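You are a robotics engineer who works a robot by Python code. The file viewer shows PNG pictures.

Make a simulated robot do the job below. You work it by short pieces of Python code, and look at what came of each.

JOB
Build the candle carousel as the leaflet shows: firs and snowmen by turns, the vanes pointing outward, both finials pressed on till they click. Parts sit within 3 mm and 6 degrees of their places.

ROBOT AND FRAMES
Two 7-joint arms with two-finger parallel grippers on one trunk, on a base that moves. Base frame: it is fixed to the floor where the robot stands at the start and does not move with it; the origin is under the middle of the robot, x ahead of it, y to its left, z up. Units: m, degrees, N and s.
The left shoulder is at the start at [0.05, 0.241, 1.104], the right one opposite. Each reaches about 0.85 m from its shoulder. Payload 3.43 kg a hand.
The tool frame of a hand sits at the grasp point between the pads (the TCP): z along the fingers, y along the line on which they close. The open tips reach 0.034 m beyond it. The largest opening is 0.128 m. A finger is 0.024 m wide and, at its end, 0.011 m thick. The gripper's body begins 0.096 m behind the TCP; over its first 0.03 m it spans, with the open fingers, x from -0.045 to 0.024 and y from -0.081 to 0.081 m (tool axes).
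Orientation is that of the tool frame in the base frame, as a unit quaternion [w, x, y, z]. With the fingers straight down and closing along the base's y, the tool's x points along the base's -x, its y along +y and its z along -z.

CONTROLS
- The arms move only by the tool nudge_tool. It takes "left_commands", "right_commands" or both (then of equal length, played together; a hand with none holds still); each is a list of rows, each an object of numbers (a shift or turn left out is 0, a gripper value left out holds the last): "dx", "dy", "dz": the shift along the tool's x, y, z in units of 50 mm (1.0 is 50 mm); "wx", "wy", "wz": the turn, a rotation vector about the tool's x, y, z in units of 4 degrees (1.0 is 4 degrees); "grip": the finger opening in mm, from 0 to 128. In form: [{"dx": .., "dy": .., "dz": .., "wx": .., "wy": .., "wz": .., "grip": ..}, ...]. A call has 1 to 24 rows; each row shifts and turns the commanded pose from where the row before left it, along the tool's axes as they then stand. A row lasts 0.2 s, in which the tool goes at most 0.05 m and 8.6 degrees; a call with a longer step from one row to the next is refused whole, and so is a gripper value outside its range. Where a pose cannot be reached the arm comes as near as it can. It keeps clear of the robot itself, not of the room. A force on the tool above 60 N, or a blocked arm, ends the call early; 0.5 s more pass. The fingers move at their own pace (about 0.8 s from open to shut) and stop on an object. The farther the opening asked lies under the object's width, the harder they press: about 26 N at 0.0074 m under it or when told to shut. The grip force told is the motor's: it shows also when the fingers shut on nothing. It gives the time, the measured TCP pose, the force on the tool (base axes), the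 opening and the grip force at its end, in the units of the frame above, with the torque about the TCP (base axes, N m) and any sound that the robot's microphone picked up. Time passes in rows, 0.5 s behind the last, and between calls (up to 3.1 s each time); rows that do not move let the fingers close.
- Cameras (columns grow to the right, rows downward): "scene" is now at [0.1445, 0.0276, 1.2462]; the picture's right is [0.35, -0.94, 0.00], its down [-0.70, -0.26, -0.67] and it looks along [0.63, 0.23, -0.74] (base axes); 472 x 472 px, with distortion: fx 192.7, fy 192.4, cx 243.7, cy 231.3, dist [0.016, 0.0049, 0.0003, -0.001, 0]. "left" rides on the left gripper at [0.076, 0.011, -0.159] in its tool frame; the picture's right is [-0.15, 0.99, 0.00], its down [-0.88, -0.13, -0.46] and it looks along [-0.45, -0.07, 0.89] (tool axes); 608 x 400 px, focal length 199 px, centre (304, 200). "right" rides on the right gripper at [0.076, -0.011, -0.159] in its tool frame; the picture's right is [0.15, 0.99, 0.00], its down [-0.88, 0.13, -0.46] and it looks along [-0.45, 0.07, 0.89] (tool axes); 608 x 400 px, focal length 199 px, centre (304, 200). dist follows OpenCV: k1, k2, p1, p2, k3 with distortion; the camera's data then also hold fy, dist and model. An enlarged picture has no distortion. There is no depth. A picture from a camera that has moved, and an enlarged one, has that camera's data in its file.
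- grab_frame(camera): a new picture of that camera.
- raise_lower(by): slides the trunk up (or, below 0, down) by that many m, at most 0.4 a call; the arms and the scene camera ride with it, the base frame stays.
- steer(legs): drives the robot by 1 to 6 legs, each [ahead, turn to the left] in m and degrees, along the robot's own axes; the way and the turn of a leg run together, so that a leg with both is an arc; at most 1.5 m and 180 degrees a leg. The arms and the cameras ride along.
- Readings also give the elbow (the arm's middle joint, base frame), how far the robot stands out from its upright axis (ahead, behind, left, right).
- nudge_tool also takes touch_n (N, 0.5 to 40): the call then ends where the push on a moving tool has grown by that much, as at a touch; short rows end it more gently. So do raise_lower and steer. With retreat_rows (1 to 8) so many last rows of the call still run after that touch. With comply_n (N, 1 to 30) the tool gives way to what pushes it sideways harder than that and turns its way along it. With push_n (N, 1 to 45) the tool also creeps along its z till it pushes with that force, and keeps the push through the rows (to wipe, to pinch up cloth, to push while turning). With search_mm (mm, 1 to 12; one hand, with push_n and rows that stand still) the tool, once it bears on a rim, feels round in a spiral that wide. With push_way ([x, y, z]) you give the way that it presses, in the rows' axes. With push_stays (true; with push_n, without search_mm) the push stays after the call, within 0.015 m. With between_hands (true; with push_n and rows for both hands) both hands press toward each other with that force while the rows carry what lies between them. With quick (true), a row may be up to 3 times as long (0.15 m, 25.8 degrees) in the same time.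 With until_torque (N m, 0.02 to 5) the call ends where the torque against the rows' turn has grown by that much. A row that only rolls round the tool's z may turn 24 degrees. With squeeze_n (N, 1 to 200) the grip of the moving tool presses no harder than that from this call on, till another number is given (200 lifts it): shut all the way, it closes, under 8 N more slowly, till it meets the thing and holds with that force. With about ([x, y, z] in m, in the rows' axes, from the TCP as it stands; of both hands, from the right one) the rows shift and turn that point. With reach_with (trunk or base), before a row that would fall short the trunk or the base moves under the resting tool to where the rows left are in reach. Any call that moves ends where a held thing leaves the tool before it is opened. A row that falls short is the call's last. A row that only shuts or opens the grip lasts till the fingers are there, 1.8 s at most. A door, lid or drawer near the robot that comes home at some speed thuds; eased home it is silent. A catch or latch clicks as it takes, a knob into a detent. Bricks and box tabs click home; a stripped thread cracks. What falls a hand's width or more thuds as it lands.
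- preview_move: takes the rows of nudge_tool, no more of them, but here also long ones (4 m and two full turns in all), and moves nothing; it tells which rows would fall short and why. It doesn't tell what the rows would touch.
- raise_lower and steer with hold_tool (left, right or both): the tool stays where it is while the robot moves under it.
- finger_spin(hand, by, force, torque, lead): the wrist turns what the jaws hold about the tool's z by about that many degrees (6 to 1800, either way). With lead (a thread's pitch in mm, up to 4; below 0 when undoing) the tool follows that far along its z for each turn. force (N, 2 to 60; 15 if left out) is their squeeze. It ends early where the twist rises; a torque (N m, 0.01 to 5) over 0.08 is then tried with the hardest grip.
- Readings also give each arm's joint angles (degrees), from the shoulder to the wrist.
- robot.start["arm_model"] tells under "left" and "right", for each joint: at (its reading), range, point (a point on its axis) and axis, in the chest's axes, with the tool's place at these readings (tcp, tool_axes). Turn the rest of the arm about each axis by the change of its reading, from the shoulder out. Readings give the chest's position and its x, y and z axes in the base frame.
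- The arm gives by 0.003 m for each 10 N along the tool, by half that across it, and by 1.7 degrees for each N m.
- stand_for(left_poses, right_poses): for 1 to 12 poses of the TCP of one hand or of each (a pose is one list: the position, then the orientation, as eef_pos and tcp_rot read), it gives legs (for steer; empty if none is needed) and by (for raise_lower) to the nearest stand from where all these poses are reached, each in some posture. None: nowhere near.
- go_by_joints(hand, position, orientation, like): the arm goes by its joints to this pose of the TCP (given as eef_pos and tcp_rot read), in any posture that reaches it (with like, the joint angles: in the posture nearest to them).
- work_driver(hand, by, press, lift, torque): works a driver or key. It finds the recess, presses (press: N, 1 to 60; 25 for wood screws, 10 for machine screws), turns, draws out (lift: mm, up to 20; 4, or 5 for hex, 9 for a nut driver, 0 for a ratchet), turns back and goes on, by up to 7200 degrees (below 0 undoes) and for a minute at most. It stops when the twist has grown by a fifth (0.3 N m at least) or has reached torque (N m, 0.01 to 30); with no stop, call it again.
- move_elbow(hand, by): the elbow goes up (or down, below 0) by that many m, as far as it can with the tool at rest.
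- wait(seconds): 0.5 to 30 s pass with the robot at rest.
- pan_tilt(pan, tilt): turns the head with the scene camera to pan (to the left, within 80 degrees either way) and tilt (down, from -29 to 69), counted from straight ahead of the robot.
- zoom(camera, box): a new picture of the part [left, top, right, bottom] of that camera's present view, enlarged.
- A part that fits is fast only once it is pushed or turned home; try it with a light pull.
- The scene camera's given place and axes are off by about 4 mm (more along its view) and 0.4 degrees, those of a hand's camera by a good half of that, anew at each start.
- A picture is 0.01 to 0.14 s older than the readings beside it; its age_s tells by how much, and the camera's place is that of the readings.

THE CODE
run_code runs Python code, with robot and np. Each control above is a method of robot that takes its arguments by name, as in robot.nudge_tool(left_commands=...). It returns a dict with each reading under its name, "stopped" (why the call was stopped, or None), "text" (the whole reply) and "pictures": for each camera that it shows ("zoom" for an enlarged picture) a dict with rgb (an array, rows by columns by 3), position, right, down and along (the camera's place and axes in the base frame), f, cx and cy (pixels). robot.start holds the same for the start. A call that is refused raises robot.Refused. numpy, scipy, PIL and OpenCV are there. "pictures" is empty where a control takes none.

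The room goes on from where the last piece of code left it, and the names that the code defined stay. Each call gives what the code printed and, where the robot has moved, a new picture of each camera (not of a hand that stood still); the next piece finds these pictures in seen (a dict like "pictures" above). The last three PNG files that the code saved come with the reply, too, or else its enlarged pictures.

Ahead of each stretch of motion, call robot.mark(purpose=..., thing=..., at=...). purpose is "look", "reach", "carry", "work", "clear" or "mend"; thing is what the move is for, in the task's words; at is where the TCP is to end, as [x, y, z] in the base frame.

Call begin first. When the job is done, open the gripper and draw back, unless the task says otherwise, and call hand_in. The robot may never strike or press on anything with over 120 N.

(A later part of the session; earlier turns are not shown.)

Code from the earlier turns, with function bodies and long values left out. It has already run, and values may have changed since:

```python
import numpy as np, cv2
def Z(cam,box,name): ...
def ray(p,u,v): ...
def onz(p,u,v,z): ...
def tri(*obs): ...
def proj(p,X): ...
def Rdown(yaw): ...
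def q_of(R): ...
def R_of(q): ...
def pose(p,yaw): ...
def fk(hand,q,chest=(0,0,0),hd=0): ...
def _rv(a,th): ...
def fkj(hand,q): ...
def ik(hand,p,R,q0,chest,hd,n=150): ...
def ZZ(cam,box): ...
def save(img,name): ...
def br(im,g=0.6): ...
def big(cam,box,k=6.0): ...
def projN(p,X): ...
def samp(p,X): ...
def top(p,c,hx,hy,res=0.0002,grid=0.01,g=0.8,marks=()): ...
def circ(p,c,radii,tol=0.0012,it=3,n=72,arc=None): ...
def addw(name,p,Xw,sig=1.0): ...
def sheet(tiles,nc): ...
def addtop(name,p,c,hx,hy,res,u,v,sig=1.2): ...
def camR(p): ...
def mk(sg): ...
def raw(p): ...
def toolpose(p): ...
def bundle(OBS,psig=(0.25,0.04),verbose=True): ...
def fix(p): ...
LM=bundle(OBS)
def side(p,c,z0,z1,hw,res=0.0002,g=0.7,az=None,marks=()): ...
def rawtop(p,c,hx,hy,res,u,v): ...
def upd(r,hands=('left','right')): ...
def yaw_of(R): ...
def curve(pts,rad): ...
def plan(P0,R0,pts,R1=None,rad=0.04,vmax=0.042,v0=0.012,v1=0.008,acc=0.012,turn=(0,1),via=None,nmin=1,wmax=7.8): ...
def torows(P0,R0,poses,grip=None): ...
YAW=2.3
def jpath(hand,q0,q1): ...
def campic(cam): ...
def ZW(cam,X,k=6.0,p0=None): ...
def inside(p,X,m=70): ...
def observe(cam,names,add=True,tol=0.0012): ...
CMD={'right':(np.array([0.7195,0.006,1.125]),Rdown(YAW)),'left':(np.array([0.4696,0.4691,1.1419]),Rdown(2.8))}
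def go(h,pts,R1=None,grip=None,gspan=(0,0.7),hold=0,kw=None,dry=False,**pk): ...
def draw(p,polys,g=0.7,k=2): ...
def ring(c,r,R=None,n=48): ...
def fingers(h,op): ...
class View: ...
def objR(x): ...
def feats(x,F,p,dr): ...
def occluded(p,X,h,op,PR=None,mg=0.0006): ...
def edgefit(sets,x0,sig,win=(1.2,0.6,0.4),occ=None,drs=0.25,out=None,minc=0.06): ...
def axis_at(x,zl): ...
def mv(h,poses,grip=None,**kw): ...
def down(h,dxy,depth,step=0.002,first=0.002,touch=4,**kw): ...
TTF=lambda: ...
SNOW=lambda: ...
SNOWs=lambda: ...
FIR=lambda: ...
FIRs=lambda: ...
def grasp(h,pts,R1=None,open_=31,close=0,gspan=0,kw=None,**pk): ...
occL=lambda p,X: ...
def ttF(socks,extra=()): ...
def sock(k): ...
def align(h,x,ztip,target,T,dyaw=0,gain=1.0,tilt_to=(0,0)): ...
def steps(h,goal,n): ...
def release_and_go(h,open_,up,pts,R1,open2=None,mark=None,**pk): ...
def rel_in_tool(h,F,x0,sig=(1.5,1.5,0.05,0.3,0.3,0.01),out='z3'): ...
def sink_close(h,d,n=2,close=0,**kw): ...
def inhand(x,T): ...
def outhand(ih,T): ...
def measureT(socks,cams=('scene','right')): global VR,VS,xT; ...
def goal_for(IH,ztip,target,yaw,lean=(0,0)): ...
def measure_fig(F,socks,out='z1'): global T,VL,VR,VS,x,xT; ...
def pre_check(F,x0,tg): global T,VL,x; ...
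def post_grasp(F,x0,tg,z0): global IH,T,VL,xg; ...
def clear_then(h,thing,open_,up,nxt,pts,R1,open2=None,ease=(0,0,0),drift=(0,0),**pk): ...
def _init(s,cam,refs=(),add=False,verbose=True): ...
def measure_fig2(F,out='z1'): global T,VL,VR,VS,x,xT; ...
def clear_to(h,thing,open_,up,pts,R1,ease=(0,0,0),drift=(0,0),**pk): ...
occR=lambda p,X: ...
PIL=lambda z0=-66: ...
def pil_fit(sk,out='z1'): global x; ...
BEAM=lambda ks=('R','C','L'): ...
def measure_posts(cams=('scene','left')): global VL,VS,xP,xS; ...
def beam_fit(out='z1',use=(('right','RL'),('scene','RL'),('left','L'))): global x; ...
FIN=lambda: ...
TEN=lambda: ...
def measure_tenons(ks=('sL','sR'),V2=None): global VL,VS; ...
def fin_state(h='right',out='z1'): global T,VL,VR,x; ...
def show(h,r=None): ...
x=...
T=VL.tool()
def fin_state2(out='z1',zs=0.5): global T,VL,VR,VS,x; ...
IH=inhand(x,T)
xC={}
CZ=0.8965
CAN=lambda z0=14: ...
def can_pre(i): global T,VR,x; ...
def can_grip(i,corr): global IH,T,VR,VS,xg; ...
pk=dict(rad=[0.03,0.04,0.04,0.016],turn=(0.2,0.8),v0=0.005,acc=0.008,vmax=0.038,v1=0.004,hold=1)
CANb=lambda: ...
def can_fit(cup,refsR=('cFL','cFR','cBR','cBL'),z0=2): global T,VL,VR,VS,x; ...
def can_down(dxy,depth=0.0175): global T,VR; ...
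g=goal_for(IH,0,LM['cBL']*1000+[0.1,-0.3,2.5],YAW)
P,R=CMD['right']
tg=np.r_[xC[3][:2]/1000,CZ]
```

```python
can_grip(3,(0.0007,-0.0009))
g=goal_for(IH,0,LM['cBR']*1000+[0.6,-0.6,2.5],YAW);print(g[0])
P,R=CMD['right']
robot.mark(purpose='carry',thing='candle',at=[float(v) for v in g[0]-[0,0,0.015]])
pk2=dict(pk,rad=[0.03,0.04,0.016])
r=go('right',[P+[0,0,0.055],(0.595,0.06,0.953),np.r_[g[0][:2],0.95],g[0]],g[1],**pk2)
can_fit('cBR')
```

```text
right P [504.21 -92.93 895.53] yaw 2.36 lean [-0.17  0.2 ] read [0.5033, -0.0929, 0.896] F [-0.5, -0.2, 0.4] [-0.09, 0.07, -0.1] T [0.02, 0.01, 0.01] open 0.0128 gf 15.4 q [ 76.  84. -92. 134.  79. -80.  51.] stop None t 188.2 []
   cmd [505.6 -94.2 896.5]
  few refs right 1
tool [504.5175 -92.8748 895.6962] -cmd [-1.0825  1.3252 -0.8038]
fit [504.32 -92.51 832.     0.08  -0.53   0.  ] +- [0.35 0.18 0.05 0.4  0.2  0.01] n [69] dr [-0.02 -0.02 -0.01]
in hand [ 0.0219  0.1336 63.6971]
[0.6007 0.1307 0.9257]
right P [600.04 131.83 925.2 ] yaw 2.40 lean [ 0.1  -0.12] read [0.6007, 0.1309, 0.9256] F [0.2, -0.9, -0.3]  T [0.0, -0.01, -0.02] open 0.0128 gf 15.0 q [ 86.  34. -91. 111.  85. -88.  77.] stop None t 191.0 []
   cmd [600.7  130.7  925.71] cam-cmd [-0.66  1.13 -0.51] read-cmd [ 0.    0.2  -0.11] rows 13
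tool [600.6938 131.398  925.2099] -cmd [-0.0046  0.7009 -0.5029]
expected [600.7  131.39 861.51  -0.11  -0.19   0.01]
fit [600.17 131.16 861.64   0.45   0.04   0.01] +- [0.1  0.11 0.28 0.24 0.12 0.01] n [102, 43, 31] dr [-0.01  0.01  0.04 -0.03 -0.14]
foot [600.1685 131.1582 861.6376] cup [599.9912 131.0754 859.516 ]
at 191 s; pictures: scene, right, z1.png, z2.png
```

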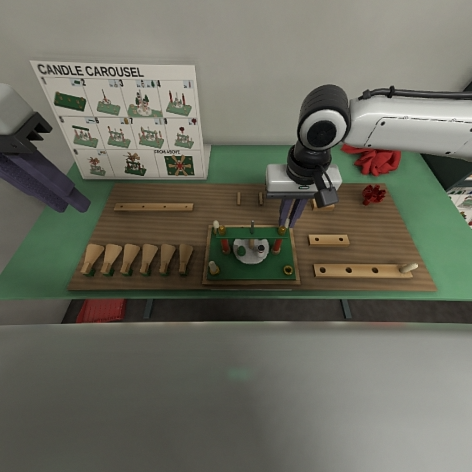

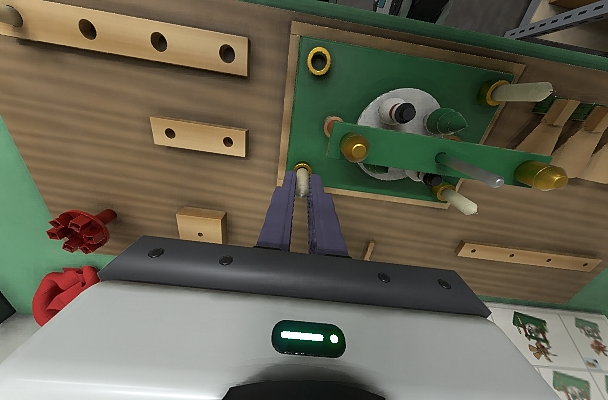

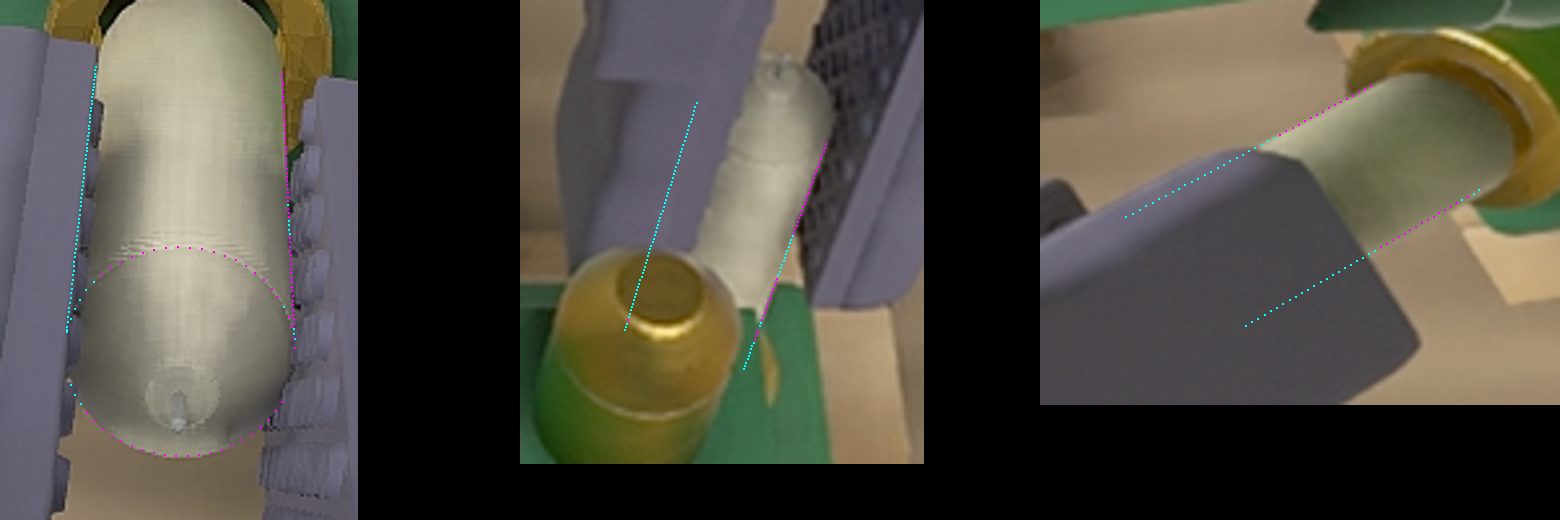

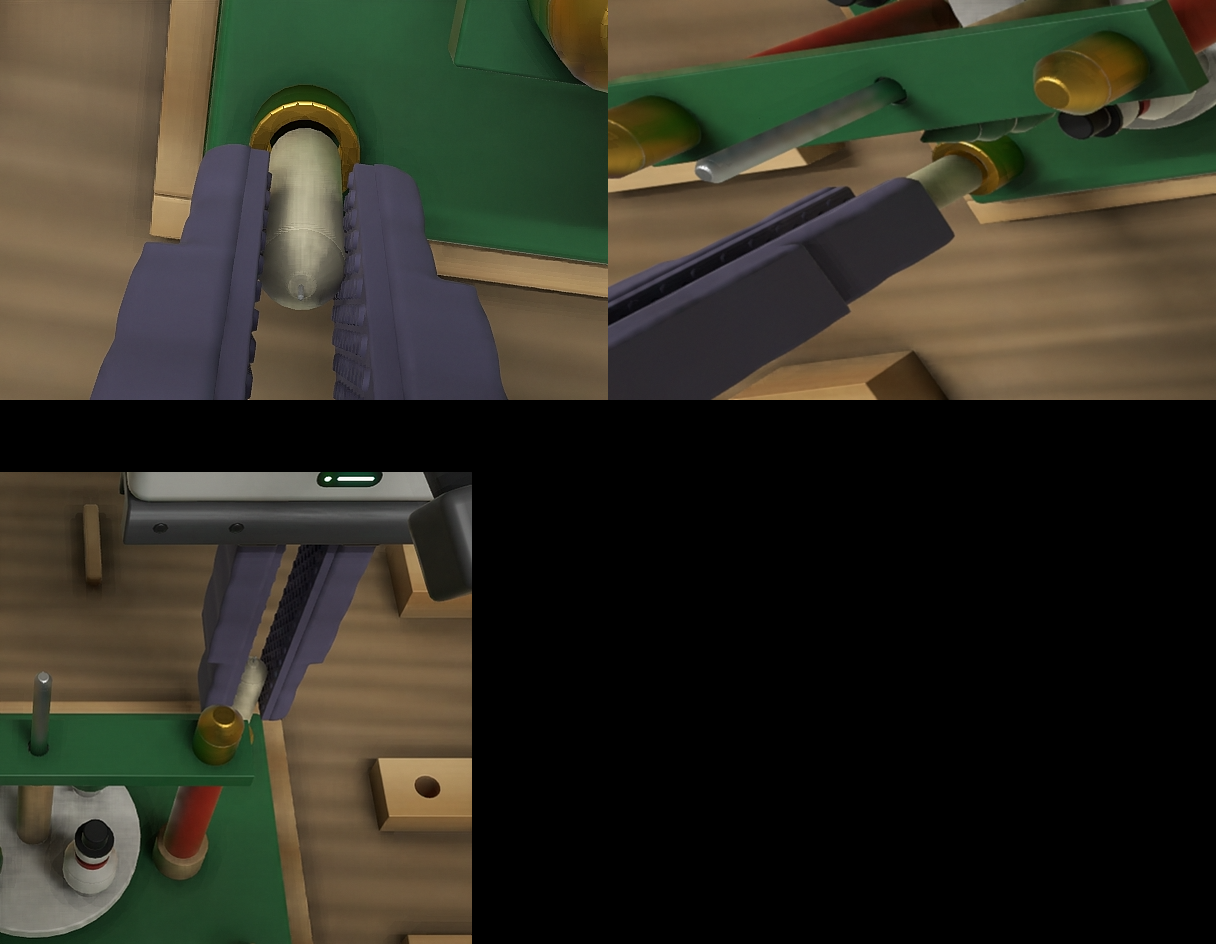

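```python
IH=inhand(x,T)
can_down((0.0,-0.0001),depth=0.017)
```

```text
right P [598.98 130.99 911.6 ] yaw 2.25 lean [ 0.1  -0.14] read [0.6003, 0.1302, 0.9126] F [0.7, -0.2, 0.0]  T [-0.04, -0.01, -0.01] open 0.0128 gf 15.3 q [ 84.  34. -92. 110.  83. -86.  77.] stop stopped in row 12 (right hand): the force on the tool changed by as much as was asked; the commanded pose now lies on the row's line, as far along as the tool got t 194.1 []
   cmd [599.64 130.59 912.1 ]
sank 13.612496491696046 foot [599.2412 130.97   848.6554] tool-cmd [-0.9446  0.6291  0.1274]
at 194 s; pictures: scene, right, z1.png
```

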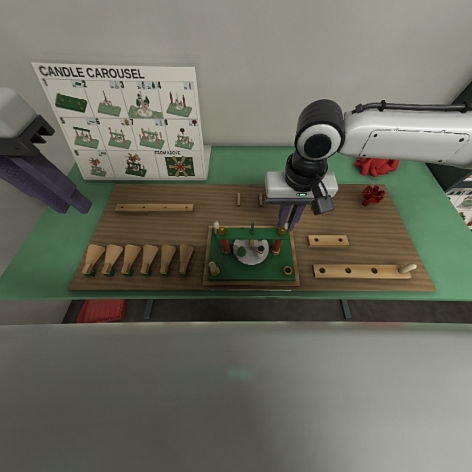

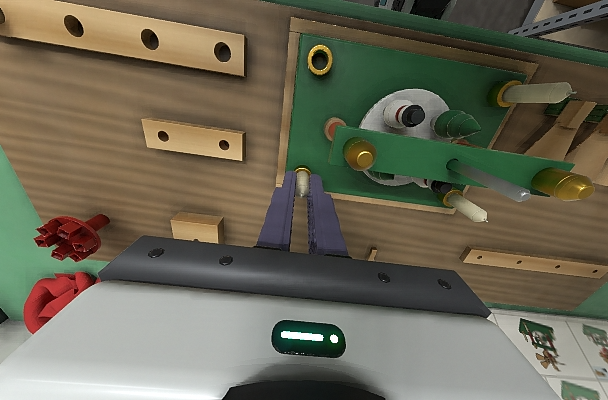

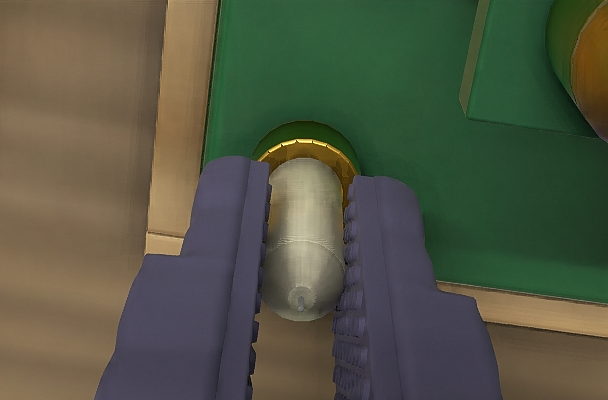

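```python
tg=np.r_[xC[4][:2]/1000,CZ]
P,R=CMD['right']
print(robot.preview_move(right_commands=torows(P,R,[(np.array(p),Rdown(YAW)) for p in(P+[0,0,0.058],(0.59,0.04,0.97),tg+[0,0,0.068],tg,tg+[0,0,0.06],(0.49,0.127,0.95),(0.735,-0.13,0.9),(0.541,0.218,1.07))]))['text'])
r=clear_then('right','candle',26,0.058,'candle',[(0.59,0.04,0.97),tg+[0,0,0.068],tg+[0.001,-0.0012,0.010]],Rdown(YAW),open2=28,rad=[0.02,0.04,0.025],v0=0.008,acc=0.008,v1=0.005)
can_pre(4)
```

```text
every row is in reach
right P [598.96 130.89 911.59] yaw 2.25 lean [ 0.09 -0.14] read [0.6003, 0.1302, 0.9125] F [0.0, -0.1, -0.4] [0.26, -0.09, 0.13] T [0.03, -0.03, -0.04] open 0.026 gf 0.1 q [ 84.  34. -92. 110.  83. -86.  77.] stop None t 194.8 []
   cmd [600.7 130.6 912.1]
right P [ 506.05 -157.26  904.36] yaw 2.47 lean [0.04 0.06] read [0.5082, -0.1589, 0.9032] F [-0.2, 0.0, 0.2]  T [0.01, 0.0, -0.01] open 0.0279 gf 0.1 q [ 78.  94. -91. 129.  82. -79.  36.] stop None t 198.1 []
   cmd [ 508.1 -158.7  906.5]
tool [ 507.3935 -157.5654  904.2771] -cmd [-0.7065  1.1346 -2.2229]
fit [ 507.21 -157.69  832.      0.01   -0.02    0.  ] +- [0.14 0.05 0.05 0.1  0.07 0.01] n [152] dr [ 0.02  0.04 -0.02]
in tool [ 0.3024 -0.1643 72.2765]
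at 198 s; pictures: scene, right, z1.png
```

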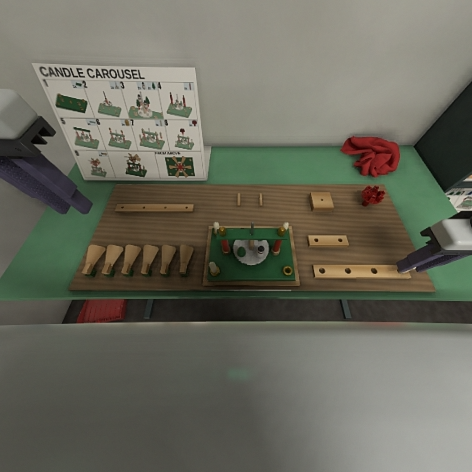

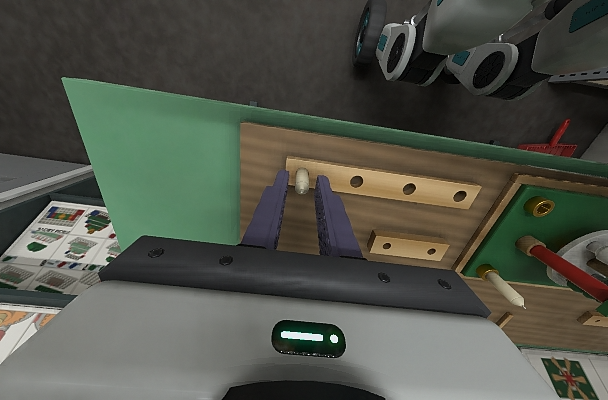

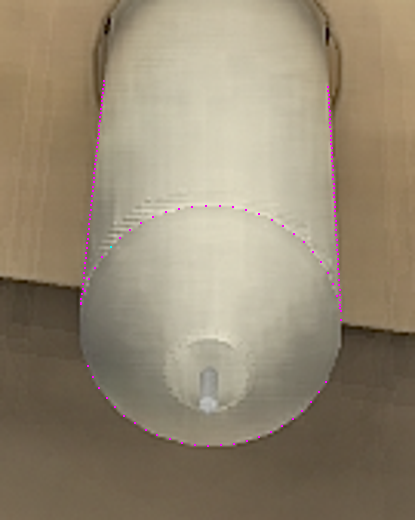

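```python
CMD['right']=(CMD['right'][0],CMD['right'][1])
r=sink_close('right',(0,-0.0001,-0.008),squeeze_n=15)
VR=View('right',['cFR','cBR'],verbose=False);T=VR.tool();print('tool',T[0]*1000,'-cmd',(T[0]-CMD['right'][0])*1000)
xg=edgefit([(VR.at(np.r_[xC[4][:2]/1000,0.868],m=150),CAN())],x,[0.6,1,0.05,0.5,2,0.01],out='z1',occ=occR,win=(1.5,1,0.6,0.4));IH=inhand(xg,T);print('in hand',IH[0])
g=goal_for(IH,0,LM['cFR']*1000+[0.6,-0.7,3],YAW);print(g[0])
P,R=CMD['right']
robot.mark(purpose='carry',thing='candle',at=[float(v) for v in g[0]-[0,0,0.015]])
r=go('right',[P+[0,0,0.055],np.r_[g[0][:2],0.952],g[0]],g[1],**dict(pk,rad=[0.03,0.018]))
can_fit('cFR')
```

```text
right P [ 507.39 -157.72  897.46] yaw 2.45 lean [ 0.12 -0.02] read [0.5079, -0.1593, 0.8964] F [-0.4, 0.1, 1.1] [0.11, 0.0, -0.09] T [0.0, 0.02, -0.01] open 0.013 gf 14.9 q [ 77.  94. -91. 129.  81. -78.  36.] stop None t 200.0 []
   cmd [ 508.1 -158.8  898.5]
tool [ 507.209  -157.7314  897.4422] -cmd [-0.891   1.0686 -1.0578]
fit [ 507.36 -157.6   832.      0.08   -0.3     0.  ] +- [0.35 0.18 0.05 0.4  0.2  0.01] n [92] dr [0.   0.01 0.02]
in hand [-0.0692  0.1488 65.4416]
[0.4907 0.1261 0.928 ]
right P [488.85 125.38 927.06] yaw 2.19 lean [ 0.41 -0.33] read [0.489, 0.1267, 0.9278] F [-0.4, -0.1, -0.5]  T [0.01, -0.02, 0.02] open 0.013 gf 15.7 q [ 84.  36. -92. 134.  83. -90.  98.] stop None t 203.2 []
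   cmd [490.69 126.06 927.99] cam-cmd [-1.85 -0.68 -0.92] read-cmd [-1.69  0.64 -0.19] rows 14
  few refs right 1
  few refs scene 1
tool [489.0344 125.7766 927.3976] -cmd [-1.6585 -0.2863 -0.5888]
expected [489.58 125.59 861.96  -0.27  -0.03  -0.24]
fit [489.68 125.62 861.89  -0.3    0.01  -0.24] +- [0.09 0.12 0.26 0.19 0.12 0.01] n [98, 65, 26] dr [-0.06  0.03  0.02 -0.46  0.08]
foot [489.6779 125.6239 861.8911] cup [490.3345 126.5464 859.5454]
at 203 s; pictures: scene, right, z1.png, z2.png
```

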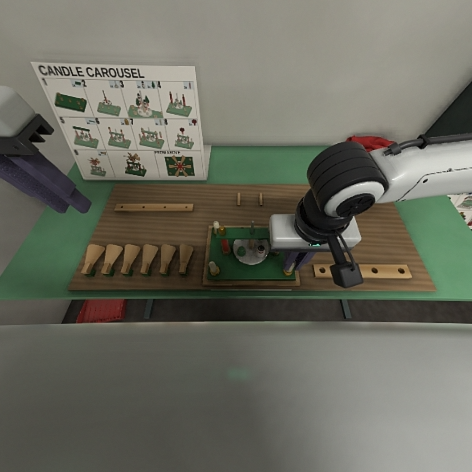

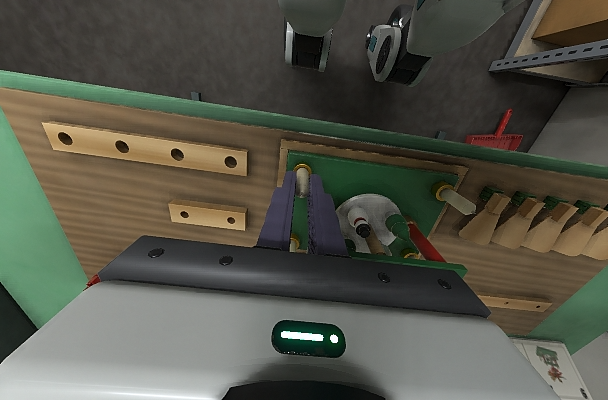

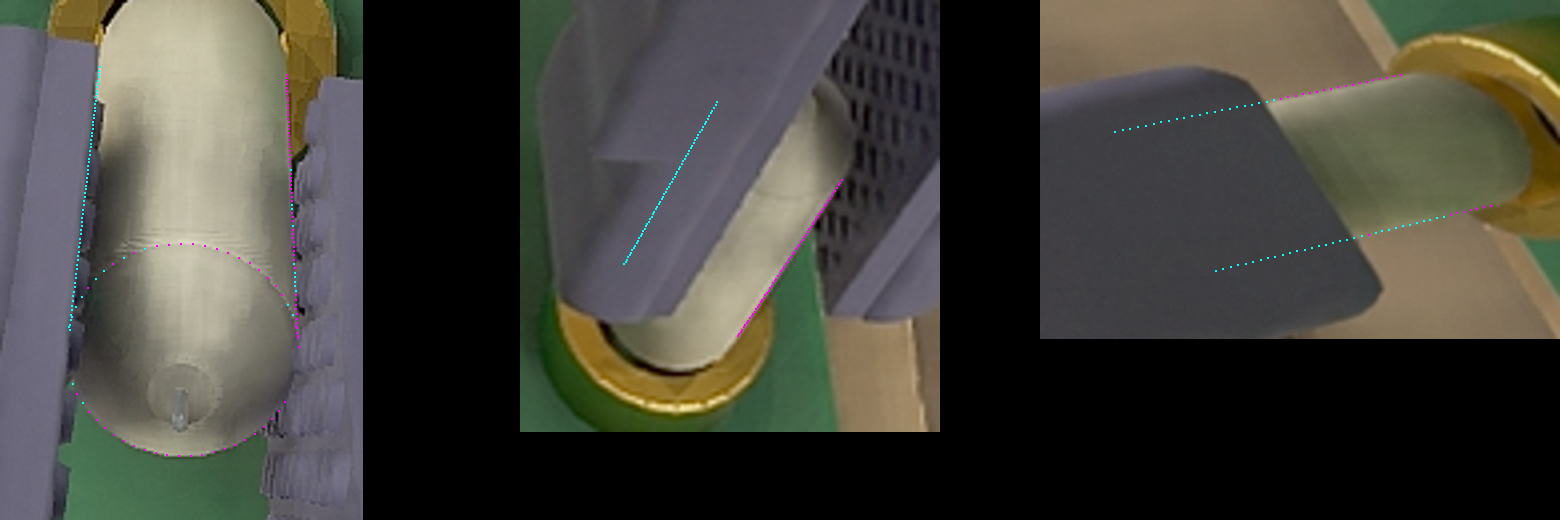

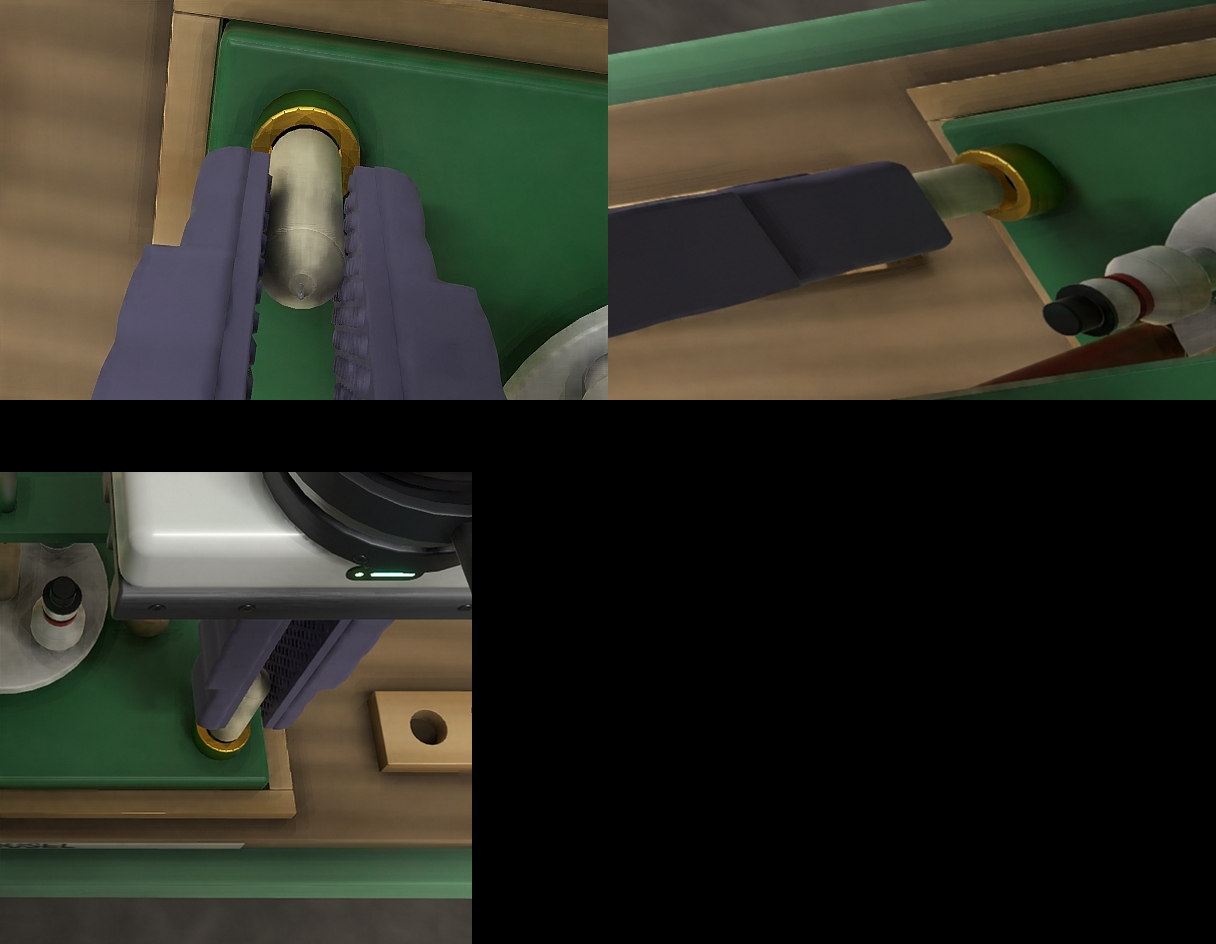

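```python
IH=inhand(x,T)
can_down((0.0003,0.0005),depth=0.017)
```

```text
right P [489.72 127.85 914.  ] yaw 2.35 lean [ 0.52 -0.38] read [0.4903, 0.1267, 0.9122] F [0.1, -0.6, 1.3]  T [0.02, 0.0, -0.03] open 0.013 gf 15.3 q [ 83.  36. -93. 133.  80. -89.  97.] stop stopped in row 12 (right hand): the force on the tool changed by as much as was asked; the commanded pose now lies on the row's line, as far along as the tool got t 206.4 []
   cmd [490.01 127.27 913.1 ]
sank 14.885028697144476 foot [491.0891 127.1034 848.3608] tool-cmd [-0.6375  0.7996  0.7647]
at 206 s; pictures: scene, right, z1.png
```

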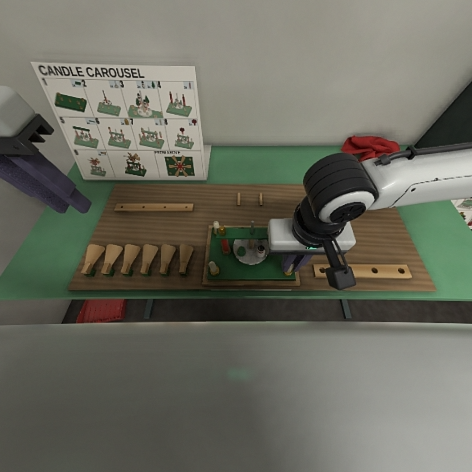

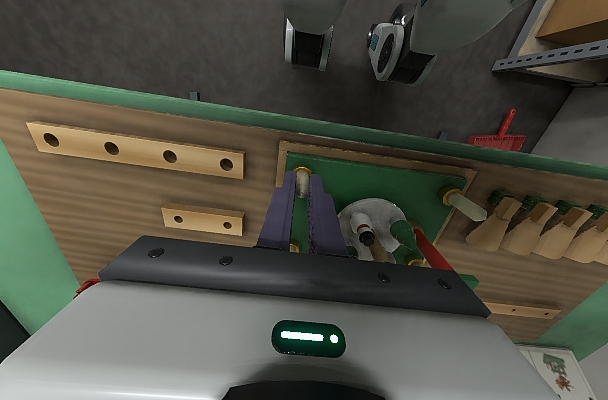

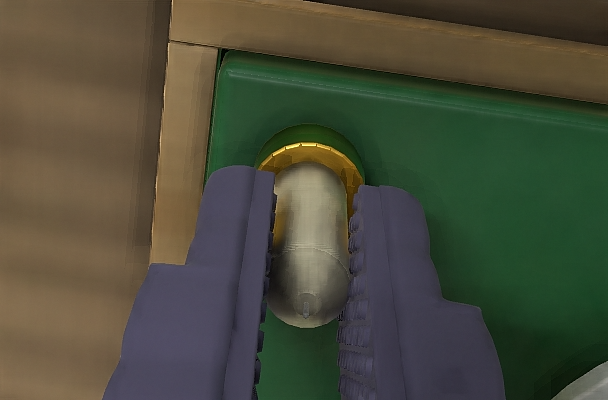

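```python
HC=(LM['hubL']+LM['hubR'])/2;print(HC)
HZ=0.9068
tg=np.r_[HC[:2],HZ]
r=clear_then('right','candle',26,0.06,'hub',[(0.53,0.03,0.975),tg+[0,0,0.07],tg+[0.0007,-0.0007,0.020]],Rdown(YAW),open2=70,rad=[0.02,0.04,0.03],v0=0.008,acc=0.008,v1=0.005)
# hub: local z=0 at the sockets' tops, socket 0 along local +x
def hubF(ks=range(6),so=6.0,si=None,disc=None,rs=21.0):
    F=[]
    for k in ks:
        a=np.radians(60*k);e=np.array([np.cos(a),np.sin(a),0]);t=np.array([-np.sin(a),np.cos(a),0])
        for s_ in([so] if si is None else [so,si]):
            for n,m in((e,t),(-e,t),(t,e),(-t,e)): F.append(('seg',rs*e+s_*n-s_*m*0.9,rs*e+s_*n+s_*m*0.9,n))
    return F+([disc] if disc else [])
VR=View('right',['cBR','cFR']);T=VR.tool();print('tool',T[0]*1000,'-cmd',(T[0]-CMD['right'][0])*1000)
VS=View('scene',['cFR','cFL'],verbose=False);VL=View('left',['cFR','cFL','cBL'],verbose=False)
save(sheet([V.at(HC,m=150,k=k)['rgb'] for V,k in((VR,4.5),(VS,6),(VL,6))],2),'z2')
```

```text
[ 0.7261 -0.1338  0.8869]
right P [489.7  127.75 913.99] yaw 2.34 lean [ 0.51 -0.38] read [0.4903, 0.1267, 0.9123] F [-0.1, 0.8, -0.7] [-0.31, -0.1, 0.25] T [-0.02, 0.02, 0.0] open 0.026 gf 0.0 q [ 83.  36. -94. 133.  80. -89.  97.] stop None t 207.6 []
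   cmd [490.99 126.56 913.1 ]
right P [ 725.5  -132.86  926.95] yaw 2.18 lean [-0.08  0.24] read [0.7266, -0.1324, 0.9279] F [1.3, -0.3, 0.4]  T [0.01, -0.01, 0.01] open 0.07 gf 0.0 q [ 84.  56. -87.  81.  87. -88.  25.] stop None t 211.0 []
   cmd [ 726.79 -134.49  926.8 ]
right resect [-0.51 -0.19 -0.14  0.03  0.   -0.04] n 1 res px 0.05
  few refs right 1
tool [ 724.9034 -133.0627  926.7734] -cmd [-1.884   1.4232 -0.0266]
at 211 s; pictures: scene, right, z2.png
```

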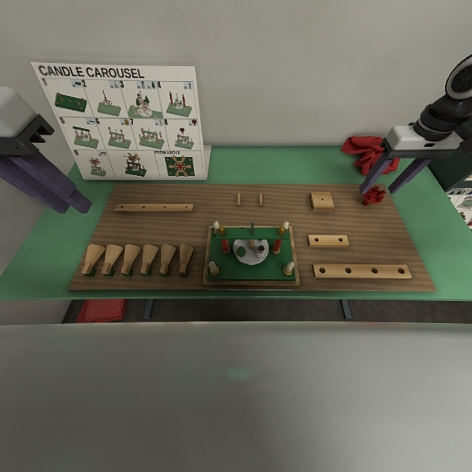

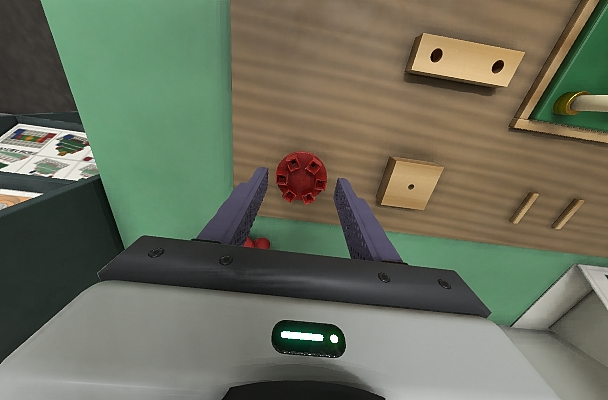

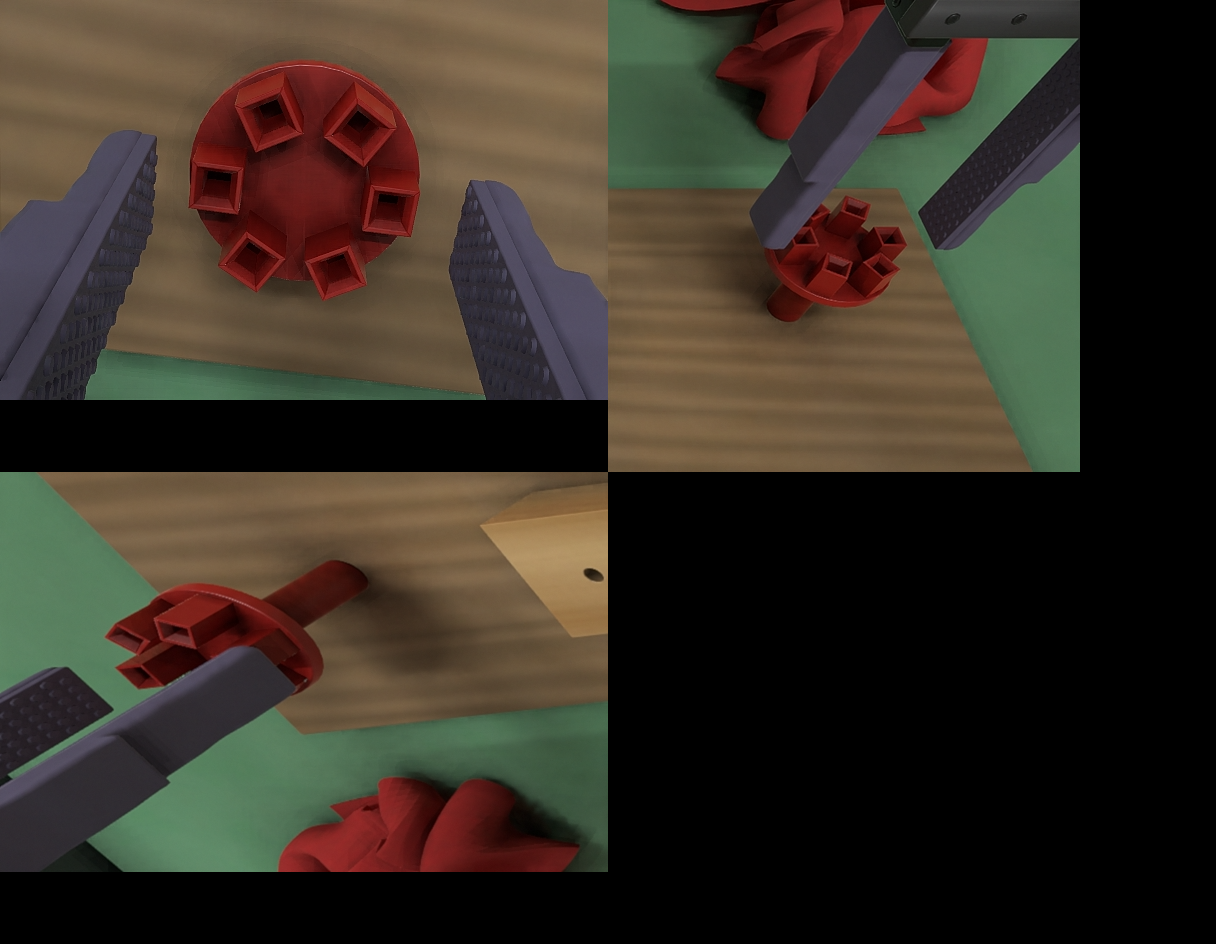

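```python
ph=VR.at(HC,m=150,k=5.5)
xH=edgefit([(ph,hubF(so=5.9))],[*(HC*1000),0,0,92.3],[2,2,0.05,0.05,0.05,1],out='z1',win=(1.5,0.8,0.4,0.3),drs=0.15,minc=0.04);print(inhand(xH,T)[0])
save(top(ph,xH[:3]/1000,0.033,0.033,res=0.00007,g=0.55,grid=0.005),'z2')
VL=View('left',['cFL','cBL'],verbose=False)
pv=[VL.at(np.array([0.5,y,0.855]),m=150) for y in(0.40,0.48,0.58)]
save(sheet([br(p['rgb'],0.8) for p in pv],2),'z3')
```

```text
fit [ 725.94 -133.88  886.92   -0.     -0.     92.37] +- [0.05 0.05 0.05 0.05 0.05 0.12] n [355] dr [ 0.04  0.01  0.03  0.06  0.06  0.06 -0.04 -0.01  0.08  0.04  0.02 -0.05
  0.04  0.04  0.04  0.05  0.04  0.05 -0.05 -0.    0.06  0.06  0.06  0.01]
[-1.0728 -1.0139 39.8502]
at 211 s; pictures: z1.png, z2.png, z3.png
```

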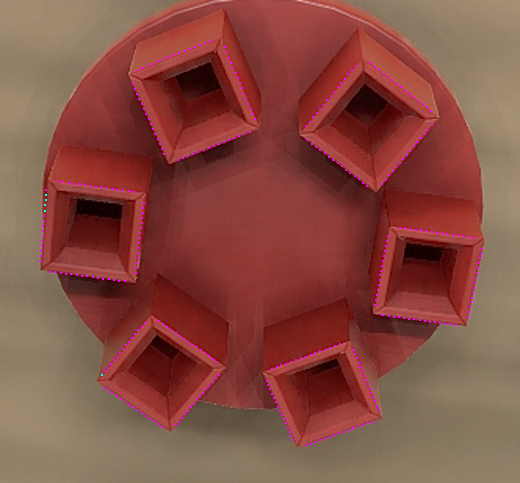

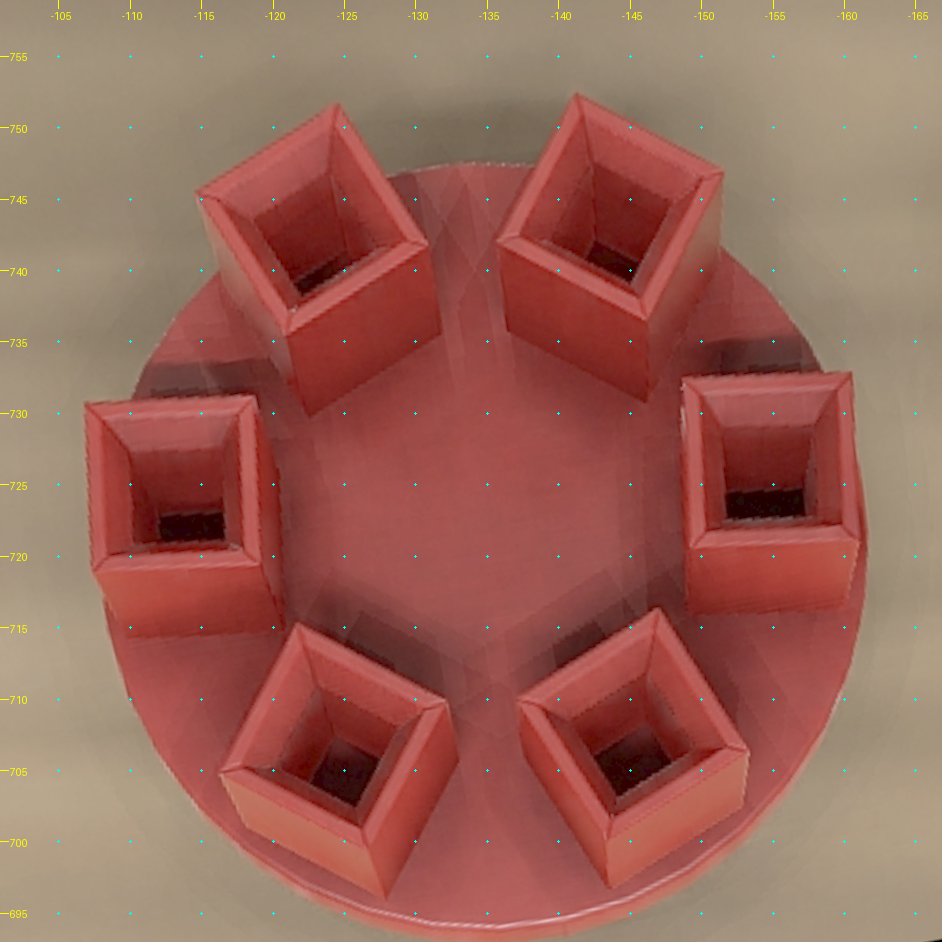

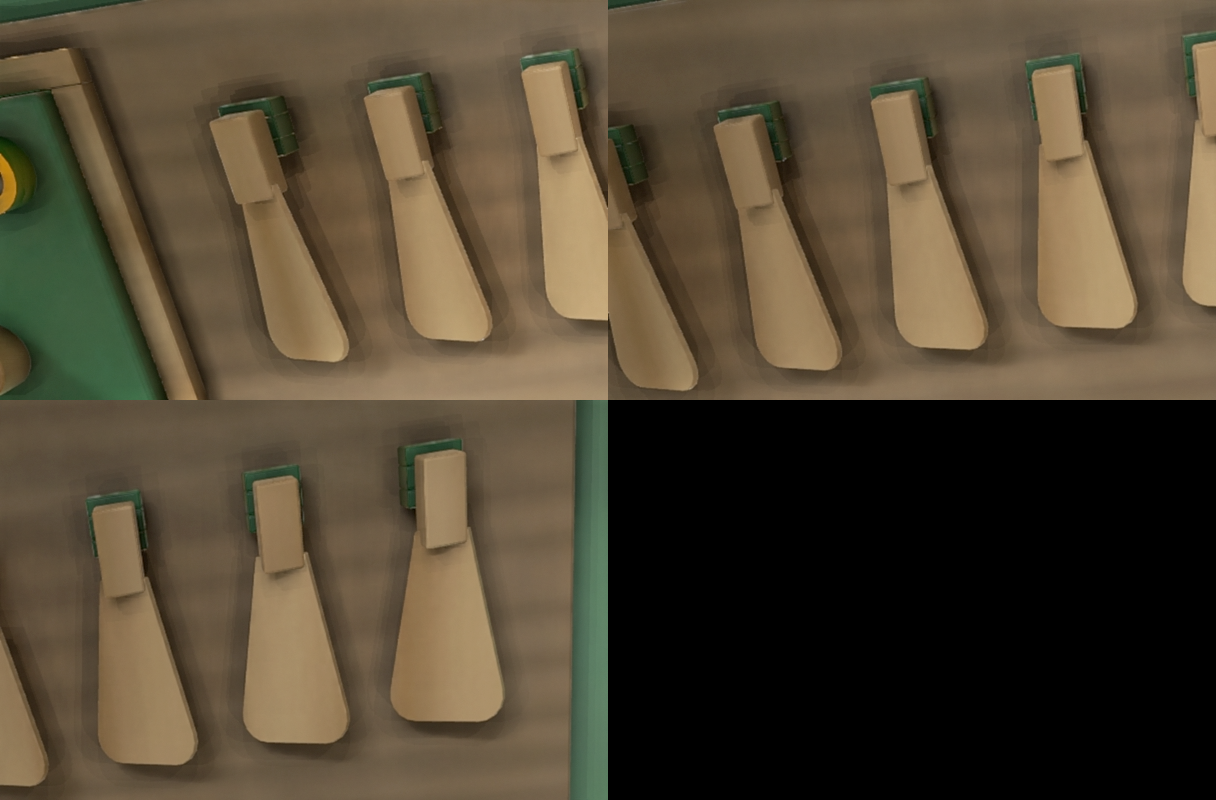

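```python
P,R=CMD['right'];d=np.array([0.0007,-0.0008,-0.020])
ps=[(P+d*t,R) for t in(0.45,0.85,1,1,1)]
r=mv('right',ps,grip=[63,63,63,63,0],squeeze_n=15)
VR=View('right',['cBR','cFR']);T=VR.tool();print('tool',T[0]*1000,'-cmd',(T[0]-CMD['right'][0])*1000)
VS=View('scene',['cFR','cFL'],verbose=False);VL=View('left',['cFR','cFL','cBL'],verbose=False)
TUBE=lambda z0=-54,z1=-34:[('cyl',z0,z1,8.5)]
xg=edgefit([(VR.at(HC,m=150,k=5),hubF(so=5.93)),(VS.at(HC,m=150),TUBE(-54,-46)),(VL.at(HC-[0,0,0.03],m=150),TUBE(-54,-40))],xH,[1.5,1.5,0.3,2,2,1],out='z1',occ=occR,win=(1.5,0.8,0.4,0.3),drs=0.15,minc=0.04)
IH=inhand(xg,T);print(IH[0],'foot',axis_at(xg,-55))
```

```text
right P [ 725.56 -133.67  907.54] yaw 2.26 lean [-0.02  0.23] read [0.7256, -0.1364, 0.9058] F [0.5, -0.7, 0.8] [0.35, 0.15, 0.22] T [-0.02, 0.08, 0.01] open 0.0567 gf 13.4 q [ 82.  56. -87.  80.  86. -85.  25.] stop None t 213.4 []
   cmd [ 727.49 -135.29  906.8 ]
  few refs right 0
tool [ 725.5572 -133.6746  907.5382] -cmd [-1.9302  1.6113  0.7382]
fit [ 726.15 -133.89  887.73    1.01   -0.61   92.32] +- [0.1  0.05 0.2  0.19 0.32 0.14] n [354, 18, 40] dr [-0.01 -0.02  0.02  0.11  0.07 -0.01  0.02 -0.09  0.13 -0.04 -0.07 -0.03
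 -0.02 -0.02  0.02  0.11  0.13 -0.03  0.03 -0.12  0.23 -0.08 -0.03  0.03
  0.06  0.01]
[-0.5829 -0.3137 19.8104] foot [ 725.1763 -133.2979  832.7383]
at 213 s; pictures: scene, right, z1.png
```

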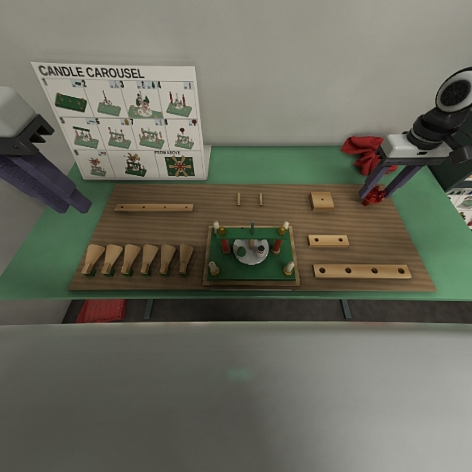

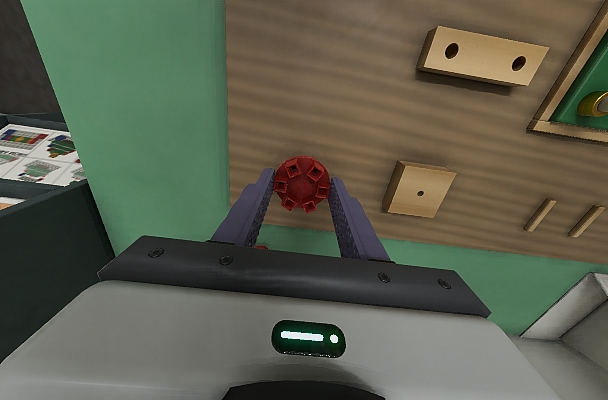

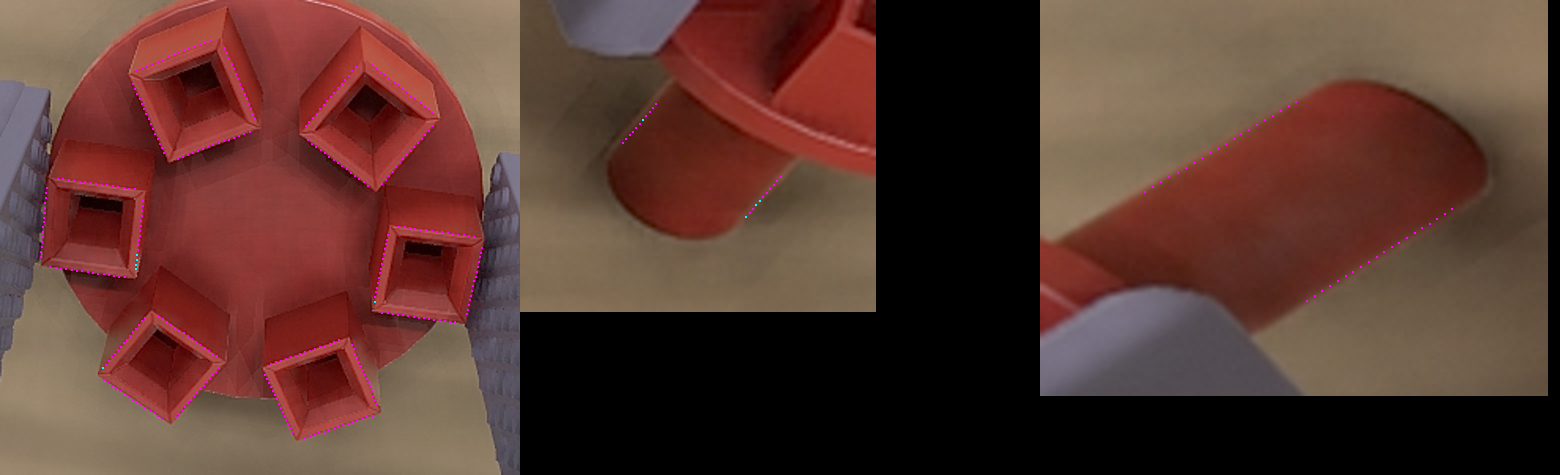

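```python
pl=VL.at(HC-[0,0,0.01],m=170);ps_=VS.at(HC-[0,0,0.01],m=200);pr=VR.at(HC,m=150,k=5)
xx=edgefit([(pr,[('ring',-13.5,28.4,None,(-60,60)),('ring',-13.5,28.4,None,(168,192))]),(pl,[('ring',-13.5,28.4,None,(-100,-20))]),(ps_,[('ring',-13.5,28.4,None,(0,100))])],xg,[0.2,0.2,2,0.1,0.1,0.01],out='z1',win=(2,1.2,0.6,0.4),drs=0.5)
save(np.hstack([side(p,xg[:2]/1000,0.825,0.915,0.045,res=0.00015) for p in(pl,ps_)]),'z2')
```

```text
fit [ 726.13 -133.86  887.37    1.02   -0.62   92.32] +- [0.15 0.07 0.16 0.1  0.1  0.01] n [76, 31, 70] dr [-0.17  0.68 -0.16  0.5 ]
at 213 s; pictures: z1.png, z2.png
```

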